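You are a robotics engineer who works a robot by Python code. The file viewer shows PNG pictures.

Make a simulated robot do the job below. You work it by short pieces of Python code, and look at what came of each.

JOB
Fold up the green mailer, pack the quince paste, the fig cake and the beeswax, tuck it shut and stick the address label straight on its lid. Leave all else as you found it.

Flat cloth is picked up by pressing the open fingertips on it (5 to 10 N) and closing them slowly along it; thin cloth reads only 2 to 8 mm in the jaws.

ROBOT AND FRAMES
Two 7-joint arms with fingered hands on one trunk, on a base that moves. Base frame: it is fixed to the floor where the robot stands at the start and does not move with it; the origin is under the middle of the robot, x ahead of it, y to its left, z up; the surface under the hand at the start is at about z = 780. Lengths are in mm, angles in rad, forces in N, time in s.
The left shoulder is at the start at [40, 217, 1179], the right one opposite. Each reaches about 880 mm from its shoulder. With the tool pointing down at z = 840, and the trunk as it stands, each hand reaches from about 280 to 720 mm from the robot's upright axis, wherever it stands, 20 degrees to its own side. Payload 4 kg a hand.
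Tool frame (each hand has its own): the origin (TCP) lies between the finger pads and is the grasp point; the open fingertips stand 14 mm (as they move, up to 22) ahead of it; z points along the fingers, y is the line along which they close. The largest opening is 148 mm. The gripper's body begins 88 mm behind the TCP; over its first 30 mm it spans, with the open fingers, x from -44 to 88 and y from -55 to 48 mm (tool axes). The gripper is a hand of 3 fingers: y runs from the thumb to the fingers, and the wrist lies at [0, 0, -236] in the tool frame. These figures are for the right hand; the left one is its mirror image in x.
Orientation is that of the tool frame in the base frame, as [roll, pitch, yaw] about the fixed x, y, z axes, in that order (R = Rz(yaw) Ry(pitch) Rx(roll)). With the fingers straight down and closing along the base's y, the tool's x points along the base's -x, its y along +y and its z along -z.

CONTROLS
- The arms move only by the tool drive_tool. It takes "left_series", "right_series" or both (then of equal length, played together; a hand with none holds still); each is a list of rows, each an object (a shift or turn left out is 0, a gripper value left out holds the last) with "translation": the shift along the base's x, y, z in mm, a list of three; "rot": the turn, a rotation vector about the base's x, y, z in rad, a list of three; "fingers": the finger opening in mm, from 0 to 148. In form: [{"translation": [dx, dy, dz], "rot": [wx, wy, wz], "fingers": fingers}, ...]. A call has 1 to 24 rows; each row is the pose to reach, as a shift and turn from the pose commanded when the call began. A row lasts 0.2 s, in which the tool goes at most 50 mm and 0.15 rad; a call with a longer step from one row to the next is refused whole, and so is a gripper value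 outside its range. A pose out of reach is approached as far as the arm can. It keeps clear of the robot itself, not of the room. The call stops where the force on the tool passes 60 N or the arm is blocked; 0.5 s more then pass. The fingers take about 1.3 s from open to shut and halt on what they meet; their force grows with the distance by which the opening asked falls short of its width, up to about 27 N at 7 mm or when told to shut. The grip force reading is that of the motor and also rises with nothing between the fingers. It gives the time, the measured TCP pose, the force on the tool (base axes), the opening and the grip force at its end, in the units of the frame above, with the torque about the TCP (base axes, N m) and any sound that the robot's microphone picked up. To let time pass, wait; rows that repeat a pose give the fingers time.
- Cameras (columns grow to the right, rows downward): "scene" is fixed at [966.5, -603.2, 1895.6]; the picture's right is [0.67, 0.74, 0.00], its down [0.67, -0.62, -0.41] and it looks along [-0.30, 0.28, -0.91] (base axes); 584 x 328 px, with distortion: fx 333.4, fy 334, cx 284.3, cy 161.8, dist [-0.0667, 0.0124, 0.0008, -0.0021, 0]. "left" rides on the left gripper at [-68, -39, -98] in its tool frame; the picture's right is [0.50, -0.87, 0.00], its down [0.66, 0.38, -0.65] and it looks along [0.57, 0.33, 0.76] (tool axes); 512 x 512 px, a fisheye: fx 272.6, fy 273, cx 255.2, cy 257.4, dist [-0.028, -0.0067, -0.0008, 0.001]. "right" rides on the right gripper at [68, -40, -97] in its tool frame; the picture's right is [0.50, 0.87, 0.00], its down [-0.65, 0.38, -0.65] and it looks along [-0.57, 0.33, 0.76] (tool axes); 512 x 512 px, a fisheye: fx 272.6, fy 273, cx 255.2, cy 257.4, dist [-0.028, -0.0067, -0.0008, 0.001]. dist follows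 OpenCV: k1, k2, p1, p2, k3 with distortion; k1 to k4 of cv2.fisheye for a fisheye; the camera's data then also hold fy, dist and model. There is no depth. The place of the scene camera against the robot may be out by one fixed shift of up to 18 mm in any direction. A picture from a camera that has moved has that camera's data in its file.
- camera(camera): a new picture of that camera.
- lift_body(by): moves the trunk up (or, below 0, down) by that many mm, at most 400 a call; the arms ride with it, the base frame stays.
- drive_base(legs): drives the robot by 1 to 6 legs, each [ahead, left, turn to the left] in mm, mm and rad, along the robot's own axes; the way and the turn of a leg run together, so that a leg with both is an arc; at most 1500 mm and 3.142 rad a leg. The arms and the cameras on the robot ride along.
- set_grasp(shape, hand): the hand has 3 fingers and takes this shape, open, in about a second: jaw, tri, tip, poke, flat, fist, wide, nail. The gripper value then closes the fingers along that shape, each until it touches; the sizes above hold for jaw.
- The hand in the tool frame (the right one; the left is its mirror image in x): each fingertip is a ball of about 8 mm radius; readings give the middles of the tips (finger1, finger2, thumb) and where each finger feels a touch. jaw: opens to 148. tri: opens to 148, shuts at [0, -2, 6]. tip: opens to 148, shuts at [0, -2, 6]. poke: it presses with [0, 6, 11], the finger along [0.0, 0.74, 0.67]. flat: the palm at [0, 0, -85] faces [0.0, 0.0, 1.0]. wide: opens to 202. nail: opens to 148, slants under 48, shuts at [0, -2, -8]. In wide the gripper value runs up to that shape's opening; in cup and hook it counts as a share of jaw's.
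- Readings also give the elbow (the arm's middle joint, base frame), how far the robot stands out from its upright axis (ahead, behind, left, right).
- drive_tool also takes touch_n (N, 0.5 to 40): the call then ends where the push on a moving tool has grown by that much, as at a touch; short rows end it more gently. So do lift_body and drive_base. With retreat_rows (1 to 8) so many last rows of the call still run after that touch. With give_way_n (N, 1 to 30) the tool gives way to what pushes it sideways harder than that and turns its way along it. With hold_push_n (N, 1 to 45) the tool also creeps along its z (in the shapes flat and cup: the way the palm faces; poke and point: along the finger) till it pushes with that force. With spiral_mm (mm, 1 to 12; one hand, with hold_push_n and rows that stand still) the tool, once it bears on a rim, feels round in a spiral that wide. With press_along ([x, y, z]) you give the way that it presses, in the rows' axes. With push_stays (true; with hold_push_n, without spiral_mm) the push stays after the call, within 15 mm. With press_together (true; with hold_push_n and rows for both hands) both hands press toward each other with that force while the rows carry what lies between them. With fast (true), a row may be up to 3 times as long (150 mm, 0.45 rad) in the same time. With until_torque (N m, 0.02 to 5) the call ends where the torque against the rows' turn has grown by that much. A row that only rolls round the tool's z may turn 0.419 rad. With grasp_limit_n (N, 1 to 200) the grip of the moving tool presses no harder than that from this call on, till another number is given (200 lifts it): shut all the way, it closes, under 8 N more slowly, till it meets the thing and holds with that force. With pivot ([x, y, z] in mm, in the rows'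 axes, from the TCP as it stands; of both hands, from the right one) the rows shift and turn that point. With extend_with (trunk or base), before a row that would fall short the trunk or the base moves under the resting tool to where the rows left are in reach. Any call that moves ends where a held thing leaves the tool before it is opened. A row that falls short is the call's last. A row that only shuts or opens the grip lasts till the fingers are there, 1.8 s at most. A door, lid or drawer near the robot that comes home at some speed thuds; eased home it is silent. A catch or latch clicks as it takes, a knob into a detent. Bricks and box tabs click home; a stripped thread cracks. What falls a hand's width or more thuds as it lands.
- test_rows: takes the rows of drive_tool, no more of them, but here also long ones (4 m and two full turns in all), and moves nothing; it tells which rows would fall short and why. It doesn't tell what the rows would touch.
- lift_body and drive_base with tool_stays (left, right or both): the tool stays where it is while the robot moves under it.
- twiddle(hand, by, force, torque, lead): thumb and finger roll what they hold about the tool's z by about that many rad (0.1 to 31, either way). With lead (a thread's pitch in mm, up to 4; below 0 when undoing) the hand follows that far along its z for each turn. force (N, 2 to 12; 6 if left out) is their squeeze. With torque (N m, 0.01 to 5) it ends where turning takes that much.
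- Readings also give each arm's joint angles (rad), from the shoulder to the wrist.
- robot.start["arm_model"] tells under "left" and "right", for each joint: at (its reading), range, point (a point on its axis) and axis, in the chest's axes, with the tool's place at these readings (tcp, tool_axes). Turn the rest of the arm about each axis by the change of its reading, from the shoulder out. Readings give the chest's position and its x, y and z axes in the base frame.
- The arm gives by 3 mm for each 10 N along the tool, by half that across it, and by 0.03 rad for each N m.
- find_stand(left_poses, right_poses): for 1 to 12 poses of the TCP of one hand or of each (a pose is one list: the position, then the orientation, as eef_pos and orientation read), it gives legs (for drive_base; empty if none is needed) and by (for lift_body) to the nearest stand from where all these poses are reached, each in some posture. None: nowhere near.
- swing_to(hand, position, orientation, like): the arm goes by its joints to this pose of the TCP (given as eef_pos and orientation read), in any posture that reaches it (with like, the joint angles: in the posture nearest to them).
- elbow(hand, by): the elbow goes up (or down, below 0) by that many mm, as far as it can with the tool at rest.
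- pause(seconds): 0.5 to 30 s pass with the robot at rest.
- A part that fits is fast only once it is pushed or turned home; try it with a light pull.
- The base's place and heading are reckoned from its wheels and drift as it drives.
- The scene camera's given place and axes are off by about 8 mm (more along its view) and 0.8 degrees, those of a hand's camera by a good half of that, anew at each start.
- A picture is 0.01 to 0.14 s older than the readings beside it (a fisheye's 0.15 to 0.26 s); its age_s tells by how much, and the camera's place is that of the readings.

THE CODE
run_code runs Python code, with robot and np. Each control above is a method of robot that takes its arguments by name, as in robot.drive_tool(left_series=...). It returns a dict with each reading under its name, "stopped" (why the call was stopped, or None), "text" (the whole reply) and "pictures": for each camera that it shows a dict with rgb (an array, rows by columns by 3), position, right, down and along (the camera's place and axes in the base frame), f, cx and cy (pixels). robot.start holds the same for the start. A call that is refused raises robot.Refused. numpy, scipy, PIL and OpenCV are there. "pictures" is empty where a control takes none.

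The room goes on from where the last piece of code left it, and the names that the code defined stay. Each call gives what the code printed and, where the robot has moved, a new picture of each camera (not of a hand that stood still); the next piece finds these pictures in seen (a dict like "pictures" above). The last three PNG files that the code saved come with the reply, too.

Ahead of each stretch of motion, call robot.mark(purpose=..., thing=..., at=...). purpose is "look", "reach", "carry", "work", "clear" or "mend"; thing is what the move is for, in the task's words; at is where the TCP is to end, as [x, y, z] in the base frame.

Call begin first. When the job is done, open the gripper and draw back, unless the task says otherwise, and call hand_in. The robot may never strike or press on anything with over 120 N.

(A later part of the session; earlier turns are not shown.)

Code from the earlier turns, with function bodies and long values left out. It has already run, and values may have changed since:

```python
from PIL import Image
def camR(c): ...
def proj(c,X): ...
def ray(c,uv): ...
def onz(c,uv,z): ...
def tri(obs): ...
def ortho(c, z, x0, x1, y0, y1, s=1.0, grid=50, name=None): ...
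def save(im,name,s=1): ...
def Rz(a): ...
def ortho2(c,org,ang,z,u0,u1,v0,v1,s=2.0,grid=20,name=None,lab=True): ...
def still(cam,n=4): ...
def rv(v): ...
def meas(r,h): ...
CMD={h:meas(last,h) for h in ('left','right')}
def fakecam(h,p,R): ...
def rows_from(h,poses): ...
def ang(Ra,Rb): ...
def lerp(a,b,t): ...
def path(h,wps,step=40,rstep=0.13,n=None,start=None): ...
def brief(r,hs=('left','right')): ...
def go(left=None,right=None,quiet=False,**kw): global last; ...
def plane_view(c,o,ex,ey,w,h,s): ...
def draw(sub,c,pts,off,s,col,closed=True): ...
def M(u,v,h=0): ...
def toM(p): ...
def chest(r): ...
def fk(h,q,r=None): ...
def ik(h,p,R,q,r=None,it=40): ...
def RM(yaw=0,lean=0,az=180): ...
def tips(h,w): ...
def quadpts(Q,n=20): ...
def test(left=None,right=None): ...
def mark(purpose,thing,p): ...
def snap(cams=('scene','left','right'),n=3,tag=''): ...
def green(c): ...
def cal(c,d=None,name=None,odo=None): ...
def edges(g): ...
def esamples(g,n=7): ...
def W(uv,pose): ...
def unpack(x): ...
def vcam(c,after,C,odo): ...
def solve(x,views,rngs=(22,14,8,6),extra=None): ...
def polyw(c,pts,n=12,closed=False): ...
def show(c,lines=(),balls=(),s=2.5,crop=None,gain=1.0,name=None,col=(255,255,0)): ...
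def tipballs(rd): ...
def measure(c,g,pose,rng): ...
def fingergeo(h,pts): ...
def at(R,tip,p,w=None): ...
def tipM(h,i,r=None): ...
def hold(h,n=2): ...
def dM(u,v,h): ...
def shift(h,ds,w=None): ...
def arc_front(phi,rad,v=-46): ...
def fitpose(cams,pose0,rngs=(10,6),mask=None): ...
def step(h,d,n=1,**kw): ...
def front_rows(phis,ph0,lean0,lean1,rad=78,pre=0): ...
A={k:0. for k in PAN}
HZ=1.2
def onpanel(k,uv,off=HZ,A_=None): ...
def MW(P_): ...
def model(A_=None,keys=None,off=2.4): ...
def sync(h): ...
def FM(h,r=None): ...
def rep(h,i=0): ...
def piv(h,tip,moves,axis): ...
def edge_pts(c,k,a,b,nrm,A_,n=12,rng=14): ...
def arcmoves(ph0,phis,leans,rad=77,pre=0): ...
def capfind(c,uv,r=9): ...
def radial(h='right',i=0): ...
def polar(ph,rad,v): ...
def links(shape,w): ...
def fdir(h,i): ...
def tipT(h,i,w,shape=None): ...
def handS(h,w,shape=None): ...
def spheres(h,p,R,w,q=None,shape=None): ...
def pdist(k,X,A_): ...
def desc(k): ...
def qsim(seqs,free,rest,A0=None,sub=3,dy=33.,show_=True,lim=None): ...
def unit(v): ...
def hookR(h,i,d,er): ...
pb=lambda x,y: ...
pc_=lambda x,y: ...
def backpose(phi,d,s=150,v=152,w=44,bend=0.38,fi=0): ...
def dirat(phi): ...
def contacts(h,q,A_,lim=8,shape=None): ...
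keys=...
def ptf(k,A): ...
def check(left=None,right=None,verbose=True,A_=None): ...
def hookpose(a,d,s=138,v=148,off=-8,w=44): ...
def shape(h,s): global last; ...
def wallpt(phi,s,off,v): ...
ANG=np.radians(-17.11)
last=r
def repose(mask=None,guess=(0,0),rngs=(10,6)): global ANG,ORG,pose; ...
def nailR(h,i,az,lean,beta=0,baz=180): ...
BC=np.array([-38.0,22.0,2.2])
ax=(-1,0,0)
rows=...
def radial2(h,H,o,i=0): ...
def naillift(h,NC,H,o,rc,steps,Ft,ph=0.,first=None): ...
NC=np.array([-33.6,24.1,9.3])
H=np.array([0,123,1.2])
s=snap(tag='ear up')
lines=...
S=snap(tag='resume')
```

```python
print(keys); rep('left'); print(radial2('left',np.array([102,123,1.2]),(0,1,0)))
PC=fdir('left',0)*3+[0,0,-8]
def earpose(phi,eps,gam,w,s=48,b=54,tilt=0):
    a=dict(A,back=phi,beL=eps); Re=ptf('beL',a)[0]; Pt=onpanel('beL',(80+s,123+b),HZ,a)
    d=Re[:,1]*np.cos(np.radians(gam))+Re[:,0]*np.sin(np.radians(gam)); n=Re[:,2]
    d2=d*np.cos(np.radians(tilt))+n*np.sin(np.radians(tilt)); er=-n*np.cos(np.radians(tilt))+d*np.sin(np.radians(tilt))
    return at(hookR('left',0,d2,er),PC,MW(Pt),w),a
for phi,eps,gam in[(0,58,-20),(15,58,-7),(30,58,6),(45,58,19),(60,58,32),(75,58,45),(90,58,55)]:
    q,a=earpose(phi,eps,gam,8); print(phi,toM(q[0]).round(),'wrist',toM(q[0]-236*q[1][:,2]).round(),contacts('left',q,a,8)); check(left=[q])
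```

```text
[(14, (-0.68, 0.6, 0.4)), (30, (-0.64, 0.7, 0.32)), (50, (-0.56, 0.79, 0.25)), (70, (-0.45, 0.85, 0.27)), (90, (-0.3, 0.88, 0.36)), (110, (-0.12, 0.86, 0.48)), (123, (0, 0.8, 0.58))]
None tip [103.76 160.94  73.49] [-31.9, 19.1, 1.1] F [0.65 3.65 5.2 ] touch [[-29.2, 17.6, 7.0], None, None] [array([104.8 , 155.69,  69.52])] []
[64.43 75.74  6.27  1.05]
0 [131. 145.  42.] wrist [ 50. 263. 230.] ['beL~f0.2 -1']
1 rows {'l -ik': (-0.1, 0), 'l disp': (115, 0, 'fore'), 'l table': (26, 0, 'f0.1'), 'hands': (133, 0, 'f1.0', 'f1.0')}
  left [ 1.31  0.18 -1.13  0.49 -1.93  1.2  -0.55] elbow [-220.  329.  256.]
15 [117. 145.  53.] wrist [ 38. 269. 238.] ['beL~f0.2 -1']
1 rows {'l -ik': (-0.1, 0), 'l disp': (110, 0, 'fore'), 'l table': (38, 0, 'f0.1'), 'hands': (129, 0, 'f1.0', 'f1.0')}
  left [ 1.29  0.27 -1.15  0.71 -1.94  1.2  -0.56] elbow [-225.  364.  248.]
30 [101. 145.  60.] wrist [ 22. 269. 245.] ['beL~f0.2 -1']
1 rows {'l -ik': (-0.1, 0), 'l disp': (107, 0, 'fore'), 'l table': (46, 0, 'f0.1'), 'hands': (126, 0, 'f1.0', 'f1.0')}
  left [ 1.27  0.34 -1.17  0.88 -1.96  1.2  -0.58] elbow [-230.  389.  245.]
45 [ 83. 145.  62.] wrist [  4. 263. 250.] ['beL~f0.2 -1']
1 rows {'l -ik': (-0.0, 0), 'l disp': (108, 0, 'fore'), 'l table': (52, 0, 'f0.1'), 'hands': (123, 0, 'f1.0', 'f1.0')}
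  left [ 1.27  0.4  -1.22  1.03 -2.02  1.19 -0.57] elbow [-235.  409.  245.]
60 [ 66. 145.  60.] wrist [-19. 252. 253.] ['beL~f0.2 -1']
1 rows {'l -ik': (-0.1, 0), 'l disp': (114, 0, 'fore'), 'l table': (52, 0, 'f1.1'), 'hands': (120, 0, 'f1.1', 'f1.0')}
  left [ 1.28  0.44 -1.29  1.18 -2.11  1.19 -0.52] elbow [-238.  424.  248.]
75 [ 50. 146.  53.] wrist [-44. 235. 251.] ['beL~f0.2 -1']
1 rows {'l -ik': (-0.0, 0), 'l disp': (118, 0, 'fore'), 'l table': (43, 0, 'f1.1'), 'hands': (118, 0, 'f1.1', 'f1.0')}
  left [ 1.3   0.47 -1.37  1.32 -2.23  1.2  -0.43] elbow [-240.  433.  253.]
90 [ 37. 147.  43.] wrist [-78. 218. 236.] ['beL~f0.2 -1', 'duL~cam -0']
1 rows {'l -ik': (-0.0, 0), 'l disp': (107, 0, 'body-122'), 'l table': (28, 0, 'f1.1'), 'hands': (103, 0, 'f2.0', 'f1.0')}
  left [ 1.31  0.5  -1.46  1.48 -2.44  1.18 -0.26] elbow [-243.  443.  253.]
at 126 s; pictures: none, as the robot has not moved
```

```python
qp,_=earpose(0,58,-20,72); d=-qp[1][:,2]
q0=(CMD['left'][0]+dM(0,5,11),CMD['left'][1],66); q1=(qp[0]+d*32,qp[1],74); q2=(qp[0],qp[1],68)
seq=path('left',[q0],n=1)+path('left',[q1],start=q0,step=25,rstep=0.1)
seq2=path('left',[q2],start=q1,step=15)
for e in (30,36,42):
    print(e,[contacts('left',q,dict(A,beL=e),8) for q in seq+seq2])
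print([toM(q[0]+q[1]@tipT('left',0,q[2])).round() for q in seq+seq2])
check(left=seq+seq2); test(left=seq+seq2)
```

```text
30 [[], [], ['beL~f0.2 7'], ['beL~f0.2 1'], ['beL~f0.2 -3'], ['beL~f0.2 0'], ['beL~f0.2 4']]
36 [[], [], ['beL~f0.2 2'], ['beL~f0.2 5'], ['beL~f0.2 5'], ['beL~f0.2 7'], []]
42 [[], [], ['beL~f0.2 2'], [], [], [], []]
[array([104., 171.,  83.]), array([110., 180.,  69.]), array([115., 189.,  55.]), array([121., 197.,  41.]), array([125., 191.,  33.]), array([128., 185.,  26.]), array([132., 179.,  18.])]
7 rows {'l -ik': (-0.3, 6), 'l table': (10, 6, 'f0.2'), 'hands': (116, 0, 'f1.1', 'f1.0'), 'l disp': (115, 6, 'fore')}
  left [ 1.31  0.18 -1.14  0.49 -1.93  1.2  -0.54] elbow [-220.  330.  256.]
every row is in reach
left fingertips at the last pose, as now bent (base frame): [[925.0, -81.0, 796.0], [878.0, -124.0, 819.0], [943.0, -132.0, 839.0]]
at 126 s; pictures: scene
```

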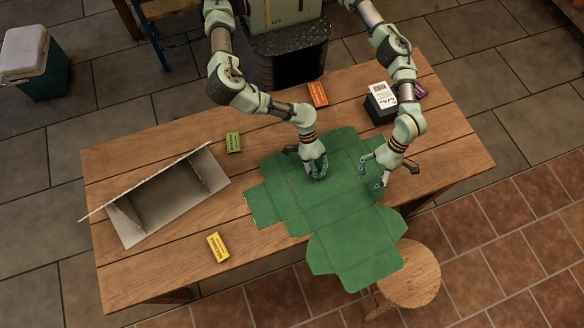

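```python
qp,_=earpose(0,54,-20,70); Rp=qp[1]
def tipq(R,w,p,h='left',i=0): return at(R,tipT(h,i,w),MW(np.array(p,float)),w)
Rm=lerp(CMD['left'],qp,0.5)[1]
seq=[q0,tipq(Rm,68,(110,186,77)),tipq(Rp,70,(117,199,62))]
print([ang(a[1],b[1]) for a,b in zip(seq,seq[1:])])
mark('reach','green mailer: back left ear',qp[0])
go(left=path('left',seq[:1],n=1)+path('left',seq[1:],start=q0,step=20,rstep=0.1))
S=snap(('left','scene'),tag='ear rest')
L=[]
for e in(25,30,35,40): L+=model(dict(A,beL=e),['beL'])
show(cal(S['left']),L+model(A,['back','floor']),tipballs(last),s=3,crop=(60,30,400,330),name='b.png',gain=1.3)
show(cal(S['left']),[],[],s=3,crop=(60,30,400,330),name='c.png',gain=1.3)
```

```text
[np.float64(0.12942045374695726), np.float64(0.12942045374695715)]
t 127.5 stopped: None
  left [904.6, -85.6, 868.3] [-2.524, -0.396, -2.411] F [0.0, 0.3, -0.6] T [-0.03, -0.03, 0.0] w 69.8 g 0.0
  | right_still pressing with: 30
  | right_touch: [[22.0, 12.7, -3.0], -, -]
  | left joints allow a turn about the tool's z of: [2.618, -3.491]
  | stops so far: 1
at 128 s; pictures: scene, left, b.png, c.png
```

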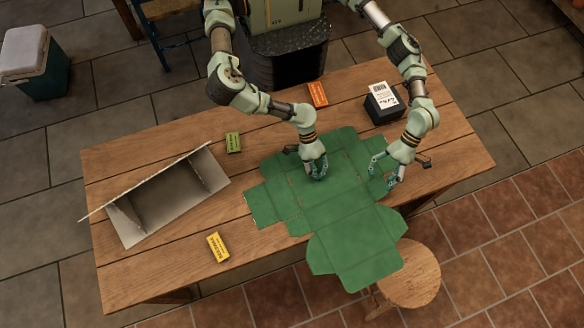

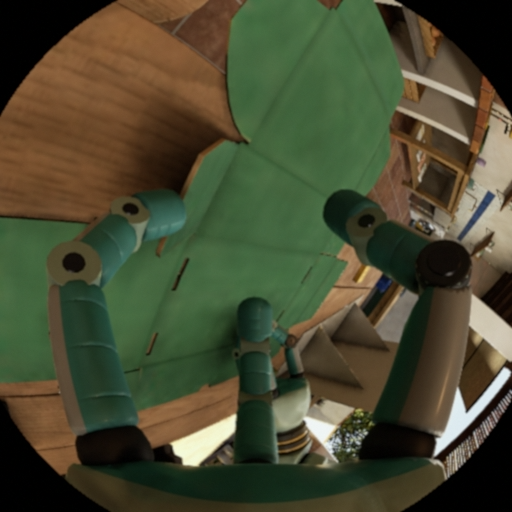

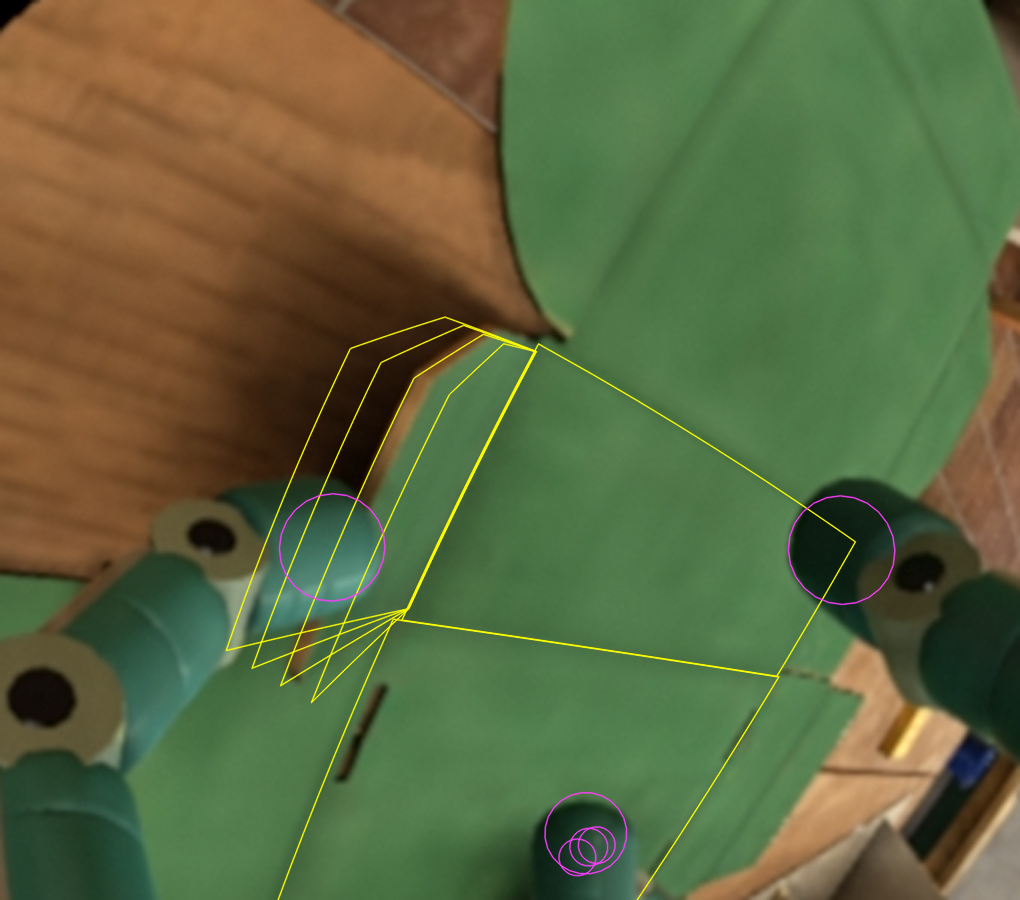

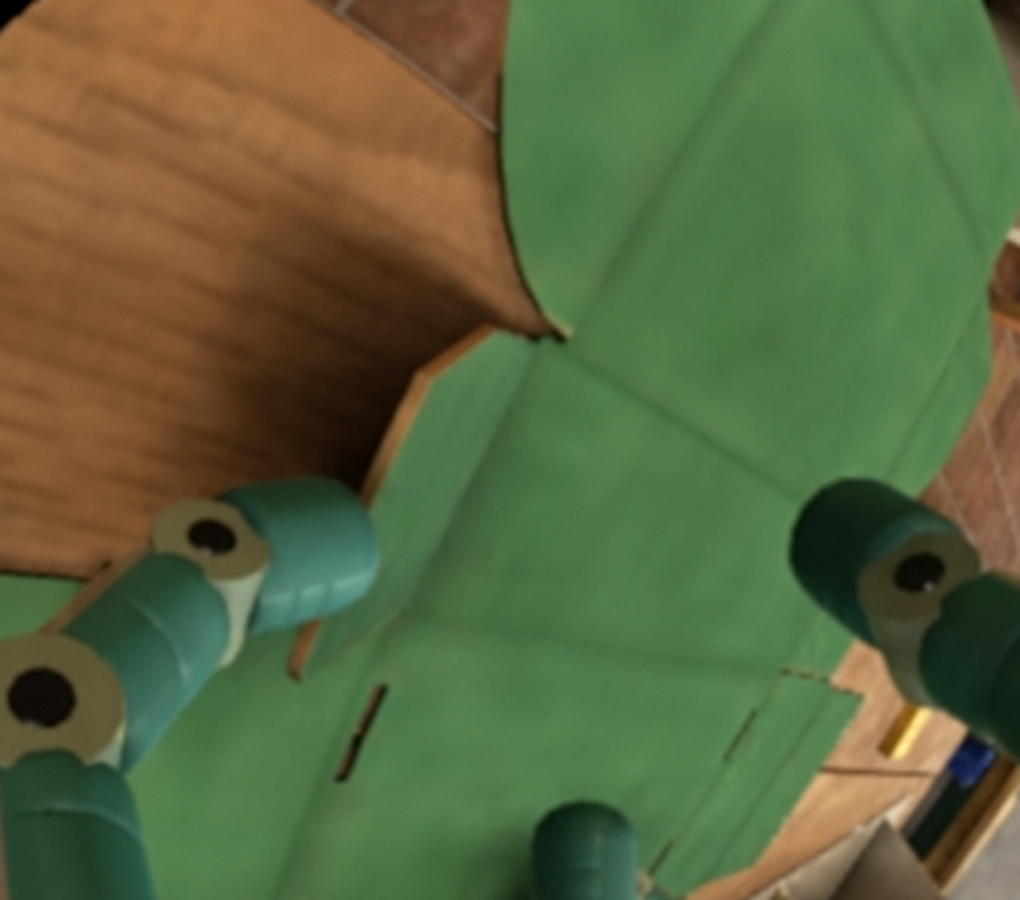

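```python
A['beL']=37.
qp,_=earpose(0,57,-20,66); Rp=qp[1]
seq=[tipq(Rp,68,(121,201,44)),tipq(Rp,66,(126,193,30)),qp]
seq=path('left',seq,step=14)
print([contacts('left',q,A,8) for q in seq]); check(left=seq)
go(left=seq,quiet=True); rep('left')
go(left=[(qp[0],qp[1],0)]*2,grasp_limit_n=200); rep('left'); print(last['left_fingertips'])
```

```text
[[], [], [], [], []]
5 rows {'l -ik': (-0.2, 4), 'l disp': (112, 4, 'fore'), 'l table': (10, 4, 'f0.2'), 'hands': (126, 4, 'f1.0', 'f1.0')}
  left [ 1.3   0.19 -1.13  0.5  -1.91  1.19 -0.55] elbow [-220.  333.  254.]
None tip [135.34 172.65  10.93] [-35.3, 20.0, 3.3] F [-0.52  0.68  0.  ] touch None [] []
t 133.7 stopped: None
  left [914.6, -111.9, 818.3] [-2.549, -0.356, -2.403] F [-3.1, -0.9, 0.9] T [-0.09, 0.07, 0.01] w 0.7 g 27.2
  | left_mean force: [-0.29, 0.02, 0.1]
  | left_touch: [[-9.4, 3.1, -6.1], -, -]
  | right_mean force: [-5.52, -1.13, 29.21]
  | right_still pressing with: 30
  | right_touch: [[22.0, 13.5, -3.6], -, -]
  | left joints allow a turn about the tool's z of: [2.443, -3.665]
  | stops so far: 1
None tip [128.13 158.06  37.76] [-13.3, 6.9, -11.2] F [-0.28 -0.07  0.1 ] touch [[-9.4, 3.1, -6.1], None, None] [array([131.07, 151.23,  37.14])] []
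[[-13.3, 6.9, -11.2], [2.9, 2.5, -7.6], [0.3, -6.2, -8.9]]
at 134 s; pictures: scene, left
```

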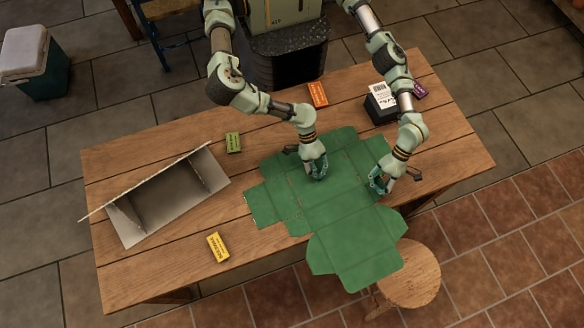

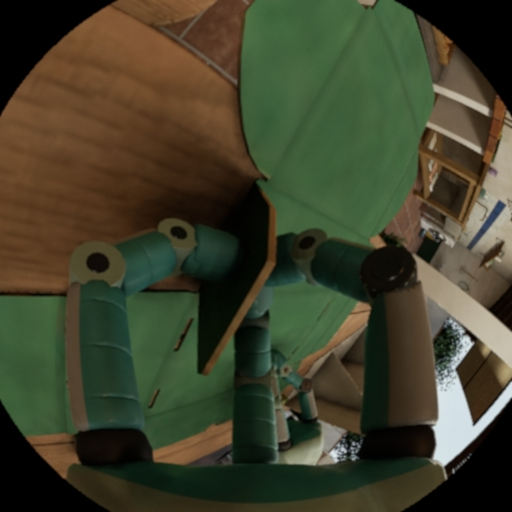

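```python
sync('left'); PC=fdir('left',0)*5.8+[0,0,-8]
X=toM(CMD['left'][0]+CMD['left'][1]@PC); s0=X[0]-80; b0=np.hypot(X[1]-123,X[2]-1.2); e0=np.degrees(np.arctan2(X[2]-1.2,X[1]-123)); print(X,s0,b0,e0)
def gamf(phi): return np.interp(phi,[0,15,30,45,60,75,92],[-20,-7,6,19,31,41,49])
def ep(phi,eps=None,w=0,**k): return earpose(phi,e0+min(phi,30)/30*4 if eps is None else eps,gamf(phi),w,s=s0,b=b0,tilt=(57-e0)*(1-min(phi,30)/30),**k)
print(np.linalg.norm(ep(0)[0][0]-CMD['left'][0]),ang(ep(0)[0][1],CMD['left'][1]))
for phi in (75,85,92): print(contacts('left',*ep(phi),12))
mark('work','green mailer: back wall',ep(90)[0][0])
go(left=[ep(p)[0] for p in np.arange(4,37,4)]+[ep(36)[0]]*2); rep('left'); print(last['left_fingertips'])
S=snap(('left','scene'),tag='back 36')
a=ep(36)[1]
show(cal(S['left']),model(a),tipballs(last),s=2,name='b.png',gain=1.3)
show(cal(S['scene']),model(a),tipballs(last),s=4,crop=(220,90,440,300),name='a.png')
```

```text
[128.51 148.66  40.25] 48.5133145754146 46.72659384229818 56.692696028898425
0.2412161315946868 0.024986401441536726
['beL~f0.2 -8']
['beL~f0.2 -8']
['beL~f0.2 -8', 'duL~cam 9']
t 136.0 stopped: None
  left [883.9, -103.8, 840.9] [-2.515, -0.117, -2.649] F [5.3, -3.9, -0.3] T [-0.14, 0.05, 0.06] w 0.2 g 27.3
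  | left_mean force: [5.19, -3.97, -0.43]
  | left_touch: [[-10.6, 0.1, -3.8], -, -]
  | right_mean force: [-7.25, -0.39, 30.93]
  | right_still pressing with: 30
  | right_touch: [[21.7, 12.5, -3.2], -, -]
  | left joints allow a turn about the tool's z of: [2.443, -3.84]
  | stops so far: 1
None tip [101.24 155.06  62.63] [-12.8, 6.0, -9.6] F [ 6.13 -2.26 -0.43] touch [[-10.6, 0.1, -3.8], None, None] [array([105.43, 147.65,  61.66])] []
[[-12.8, 6.0, -9.6], [2.4, 2.0, -6.3], [0.3, -7.2, -6.7]]
at 136 s; pictures: scene, left, b.png, a.png
```

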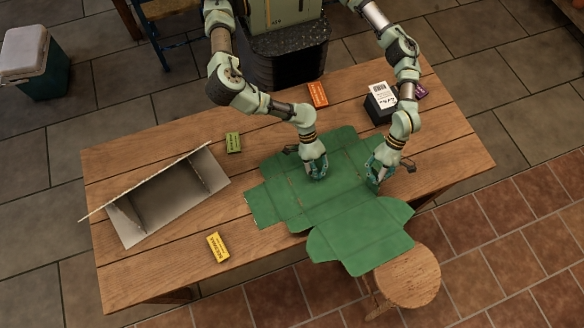

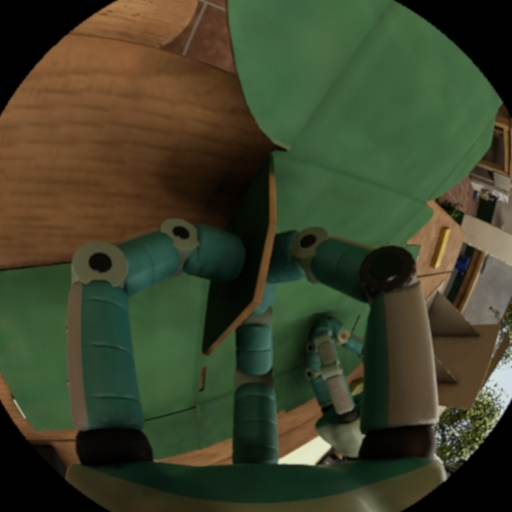

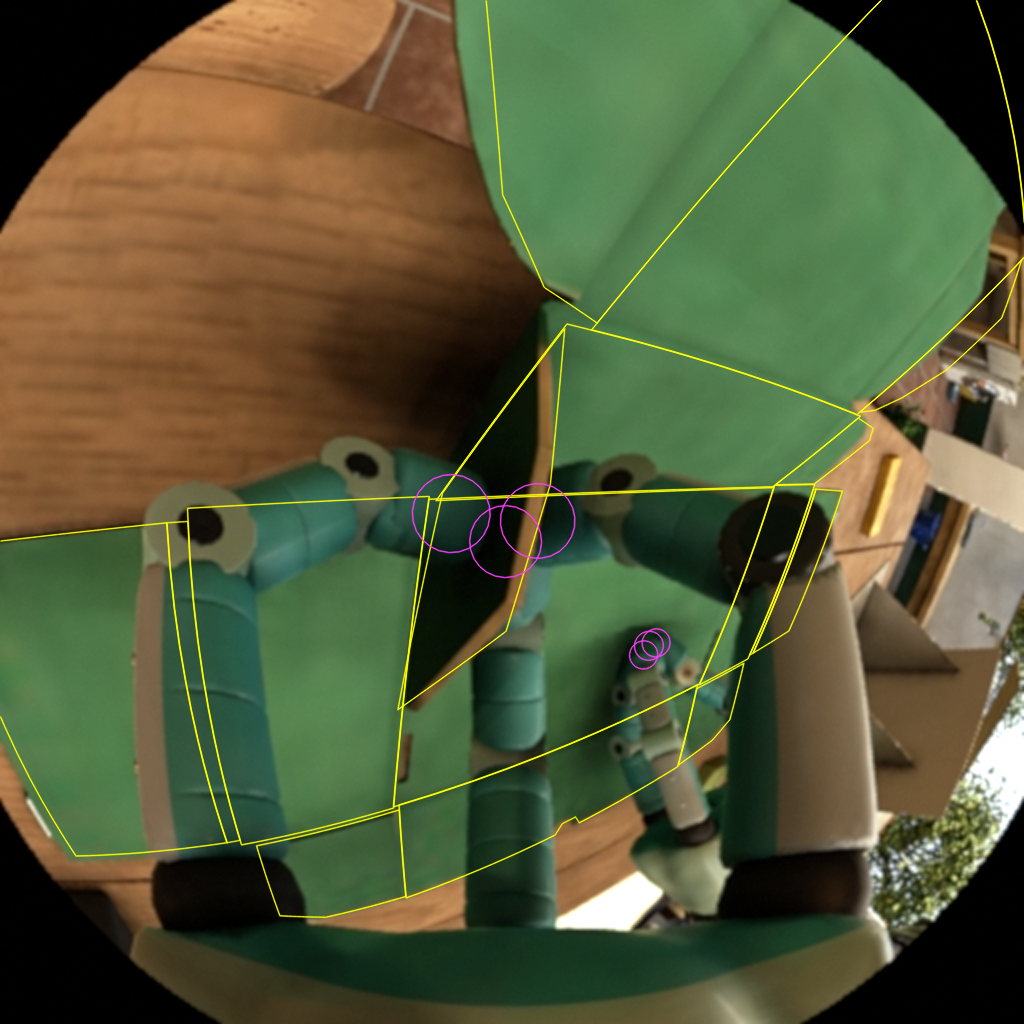

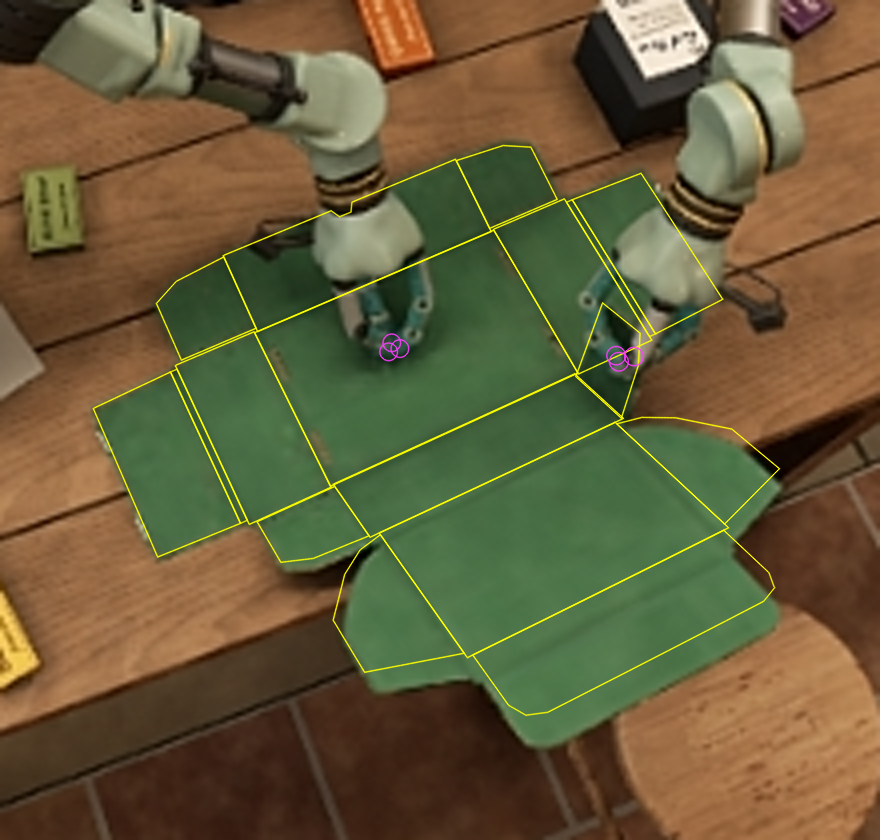

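```python
go(left=[ep(p)[0] for p in np.arange(41,87,5)]+[ep(86)[0]]*2); rep('left'); print(last['left_fingertips'])
S=snap(('left','scene'),tag='back 86')
a=dict(ep(80)[1])
show(cal(S['left']),model(a),tipballs(last),s=2,name='b.png',gain=1.3)
show(cal(S['scene']),model(a),tipballs(last),s=4,crop=(220,90,440,300),name='a.png')
```

```text
t 138.6 stopped: None
  left [832.4, -86.3, 830.7] [-2.488, 0.305, -2.79] F [2.3, -2.2, 3.4] T [-0.17, 0.04, -0.01] w 0.2 g 26.3
  | left_mean force: [2.58, -1.43, 3.57]
  | left_touch: [[-9.5, 0.6, -7.3], -, -]
  | right_mean force: [-6.29, -0.28, 29.51]
  | right_still pressing with: 30
  | right_touch: [[22.7, 13.0, -2.8], -, -]
  | left joints allow a turn about the tool's z of: [4.014, -3.491]
  | stops so far: 1
None tip [ 45.28 155.5   57.23] [-11.5, 7.2, -10.9] F [ 2.89 -0.61  3.57] touch [[-9.5, 0.6, -7.3], None, None] [array([ 47.99, 148.23,  57.73])] []
[[-11.5, 7.2, -10.9], [3.7, 1.4, -5.8], [0.3, -7.2, -6.7]]
at 139 s; pictures: scene, left, b.png, a.png
```

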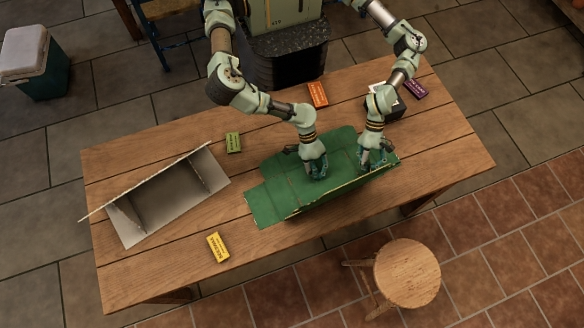

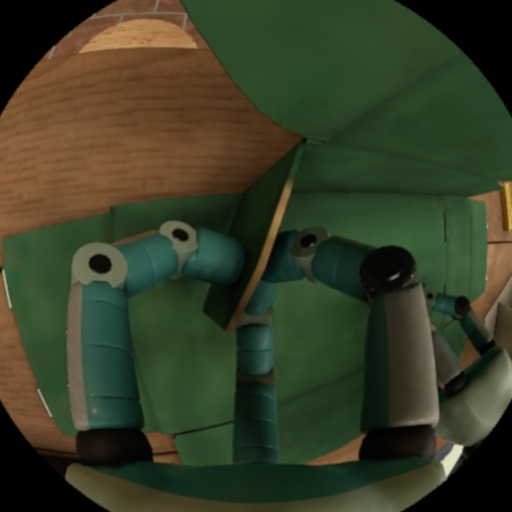

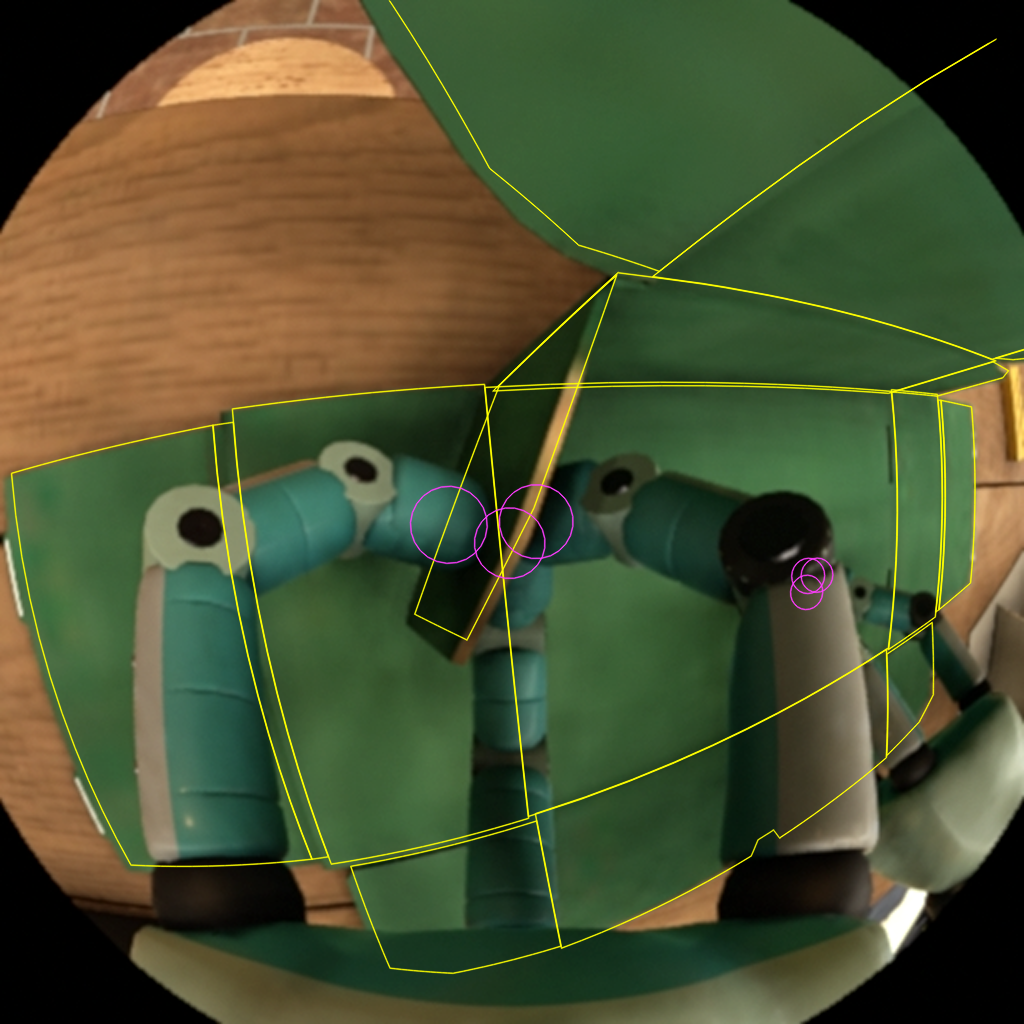

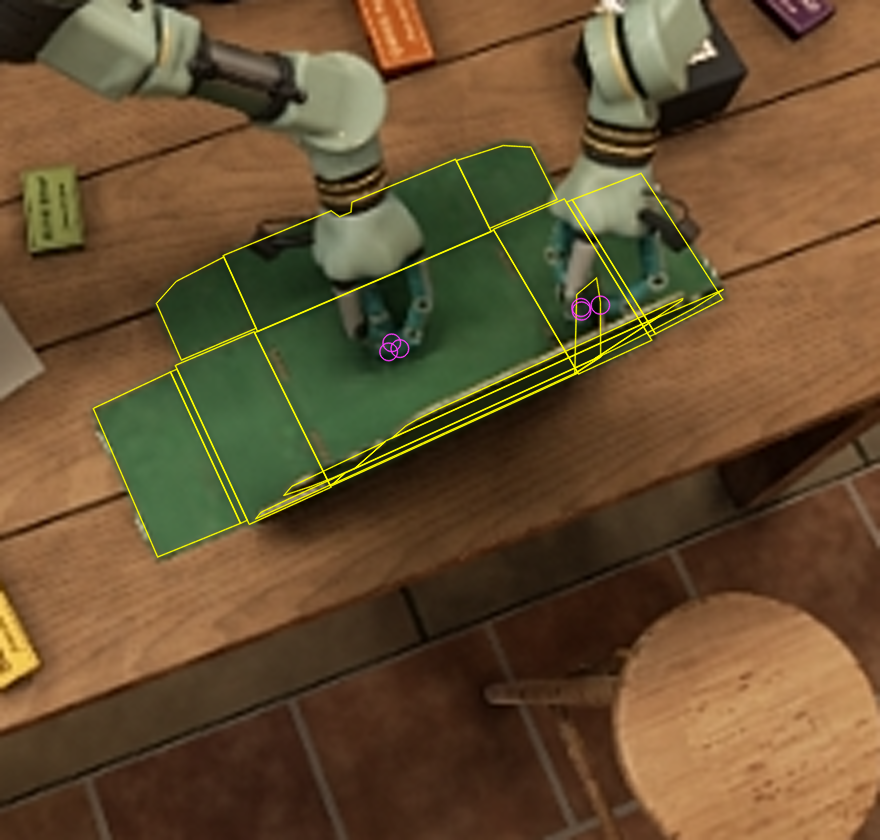

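```python
def ctorque(h,H,axis,r=None):
    r=r or last; p,R=meas(r,h); F=FM(h,r); T=Rz(-ANG)@np.array(r[h+'_ft_torque']); return float((np.cross((toM(p)-np.array(H))/1000,F)+T)@np.array(axis,float))
print(ctorque('left',(80,0,1.2),(0,1,0)))
for i in range(2):
    last=robot.pause(seconds=3); print(last['time_s'],FM('left'),last['left_ft_torque'],ctorque('left',(80,0,1.2),(0,1,0)))
```

```text
0.25281266656150764
141.6 [ 2.5  -0.67  3.31] [-0.14, 0.03, -0.03] 0.22484979635433178
144.6 [ 2.   -0.53  2.96] [-0.15, 0.02, 0.02] 0.17116797128375047
at 145 s; pictures: scene
```

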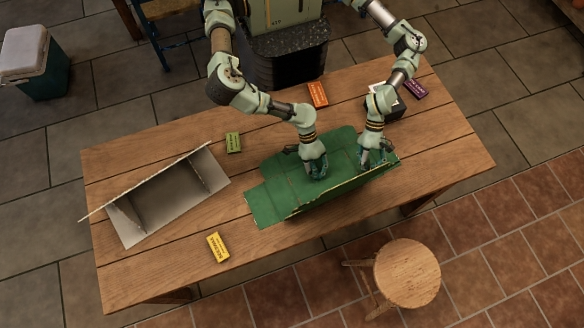

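```python
S0=S
for i in range(3):
    last=robot.pause(seconds=3); print(last['time_s'],FM('left'),last['left_ft_torque'],ctorque('left',(80,0,1.2),(0,1,0)),last['left_fingertips'])
S=snap(('left','scene'),tag='back 86 later')
i0=show(cal(S0['scene']),model(a,['tuck']),s=6,crop=(270,140,420,240)); i1=show(cal(S['scene']),model(a,['tuck']),s=6,crop=(270,140,420,240))
Image.fromarray(np.vstack([i0,i1])).save('a.png')
i0=show(cal(S0['left']),model(a,['back','beL']),s=3,crop=(130,80,420,350),gain=1.4); i1=show(cal(S['left']),model(a,['back','beL']),s=3,crop=(130,80,420,350),gain=1.4)
Image.fromarray(np.hstack([i0,i1])).save('b.png')
```

```text
147.6 [ 1.8  -0.46  2.74] [-0.13, 0.01, -0.05] 0.150377007556306 [[-11.5, 7.2, -10.9], [3.7, 1.4, -5.8], [0.3, -7.2, -6.7]]
150.6 [ 1.65 -0.38  2.79] [-0.15, 0.04, -0.01] 0.16760669812374857 [[-11.5, 7.2, -10.9], [3.7, 1.4, -5.8], [0.3, -7.2, -6.7]]
153.6 [ 1.6  -0.52  2.76] [-0.16, 0.03, -0.04] 0.15193963394225068 [[-11.5, 7.2, -10.9], [3.7, 1.4, -5.8], [0.3, -7.2, -6.7]]
at 154 s; pictures: scene, a.png, b.png
```

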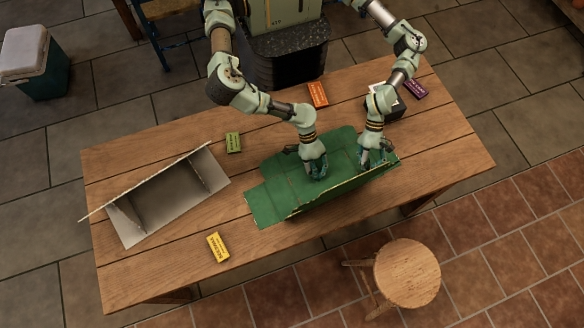

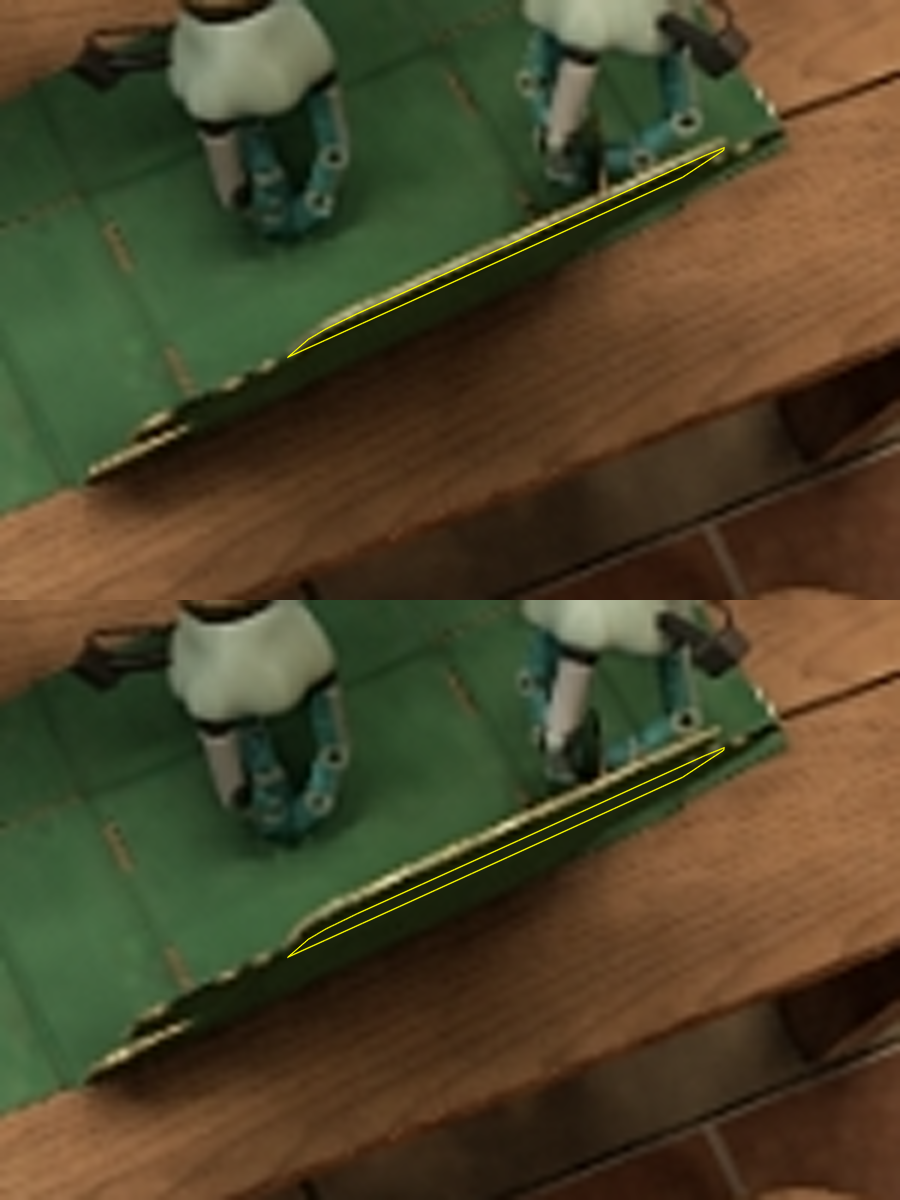

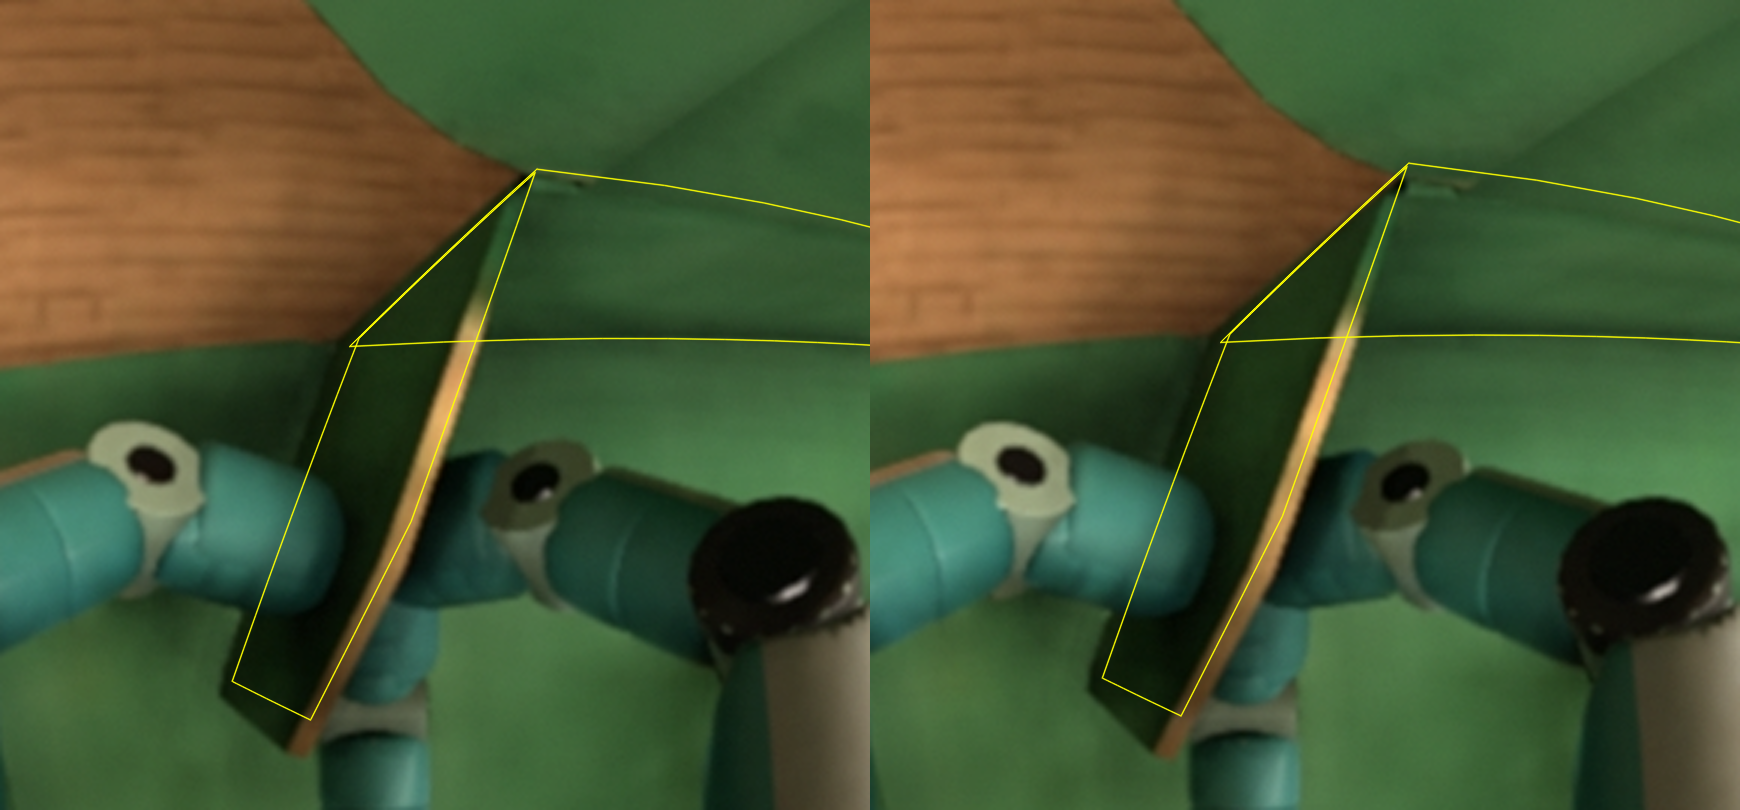

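```python
def earpos(h,PC_,phi):
    p,R=meas(last,h); X=toM(p+R@PC_); a=np.radians(phi); s=(X[0]-80)*np.cos(a)+(X[2]-1.2)*np.sin(a); n=-(X[0]-80)*np.sin(a)+(X[2]-1.2)*np.cos(a)
    return X,s,np.hypot(n,X[1]-123),np.degrees(np.arctan2(n,X[1]-123))
print(earpos('left',PC,82)); print(toM(CMD['left'][0]+CMD['left'][1]@PC))
seq=[];AA=[]
for t in np.linspace(0,1,9)[1:]:
    q,a=earpose(86+t*9,60.7+t*41,46+t*4,0,s=s0,b=b0,tilt=-t*8); seq.append(q); AA.append(dict(a,back=a['back']-3))
    print(toM(q[0]).round(),toM(q[0]-236*q[1][:,2]).round(),contacts('left',q,AA[-1],12))
check(left=seq); test(left=seq)
```

```text
(array([ 44.8 , 146.53,  55.59]), np.float64(48.96661087219569), np.float64(48.5159372643008), np.float64(60.98472432241887))
[ 42.74 145.87  52.44]
[ 42. 134.  46.] [-96. 205. 224.] ['beL~f0.2 -8']
[ 40. 131.  45.] [-104.  191.  222.] ['beL~f0.2 -8']
[ 39. 127.  45.] [-111.  177.  220.] ['beL~f0.2 -8']
[ 37. 123.  44.] [-117.  163.  217.] ['beL~f0.2 -8']
[ 37. 119.  43.] [-122.  150.  215.] ['beL~f0.2 -8']
[ 36. 115.  42.] [-127.  136.  212.] ['beL~f0.2 -8']
[ 36. 112.  41.] [-130.  123.  209.] ['beL~f0.2 -8']
[ 37. 108.  41.] [-132.  109.  206.] ['beL~f0.2 -8']
8 rows {'l -ik': (-0.6, 3), 'l disp': (88, 2, 'fore'), 'l table': (25, 6, 'f1.1'), 'hands': (21, 7, 'body-236', 'body-236')}
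  left [ 1.54  0.25 -1.95  1.54 -2.84  1.36  0.97] elbow [-214.  355.  310.]
every row is in reach
left fingertips at the last pose, as now bent (base frame): [[811.0, -98.0, 828.0], [809.0, -114.0, 824.0], [814.0, -116.0, 831.0]]
at 154 s; pictures: scene
```

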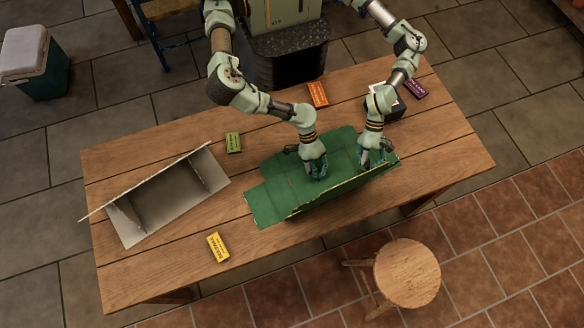

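```python
seq=[];AA=[]
for t in np.linspace(0,1,9)[1:]:
    q,a=earpose(86+t*4,60.7+t*40,46+t*8,0,s=s0,b=b0,tilt=-t*14); seq.append(q); AA.append(dict(a,back=a['back']-3))
for p in(93,96):
    q,a=earpose(p,100.7,54+p-90,0,s=s0,b=b0,tilt=-14); seq.append(q); AA.append(dict(a,back=a['back']-3))
print([contacts('left',q,a,12) for q,a in zip(seq,AA)]); check(left=seq)
mark('work','green mailer: back wall and its left ear',seq[-1][0])
go(left=seq+seq[-1:]*2); rep('left'); print(ctorque('left',(80,0,1.2),(0,1,0)),earpos('left',PC,91))
S=snap(('left','scene'),tag='back 96')
a=dict(A,back=91,beL=98)
show(cal(S['left']),model(a),tipballs(last),s=2,name='b.png',gain=1.4)
show(cal(S['scene']),model(a),tipballs(last),s=4,crop=(220,90,440,300),name='a.png')
```

```text
[['beL~f0.2 -8'], ['beL~f0.2 -8'], ['beL~f0.2 -8'], ['beL~f0.2 -8'], ['beL~f0.2 -8'], ['beL~f0.2 -8'], ['beL~f0.2 -8'], ['beL~f0.2 -8'], ['beL~f0.2 -8'], ['beL~f0.2 -8']]
10 rows {'l -ik': (-0.3, 7), 'l disp': (89, 5, 'fore'), 'l table': (29, 9, 'f1.1'), 'hands': (43, 7, 'f1.0', 'f1.0')}
  left [ 1.27  0.36 -1.45  1.51 -2.84  1.43  0.5 ] elbow [-233.  392.  232.]
t 156.1 stopped: None
  left [815.2, -113.5, 823.2] [-2.471, 0.113, -2.239] F [4.0, 0.8, 5.7] T [0.07, -0.02, 0.04] w 0.2 g 27.2
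  | left_mean force: [3.41, 1.17, 4.31]
  | left_touch: [[-4.6, 4.9, -4.5], -, -]
  | right_mean force: [-6.51, -0.81, 30.16]
  | right_still pressing with: 30
  | right_touch: [[21.7, 12.4, -3.1], -, -]
  | left joints allow a turn about the tool's z of: [4.538, -2.443]
  | stops so far: 1
None tip [ 29.79 123.69  49.38] [-12.2, 5.6, -11.9] F [2.91 2.12 4.31] touch [[-4.6, 4.9, -4.5], None, None] [array([ 32.09, 115.35,  43.2 ])] []
0.3078021986130394 (array([ 31.51, 115.55,  47.2 ]), np.float64(46.84251536357966), np.float64(48.255636647442714), np.float64(98.88589188693128))
at 156 s; pictures: scene, left, b.png, a.png
```

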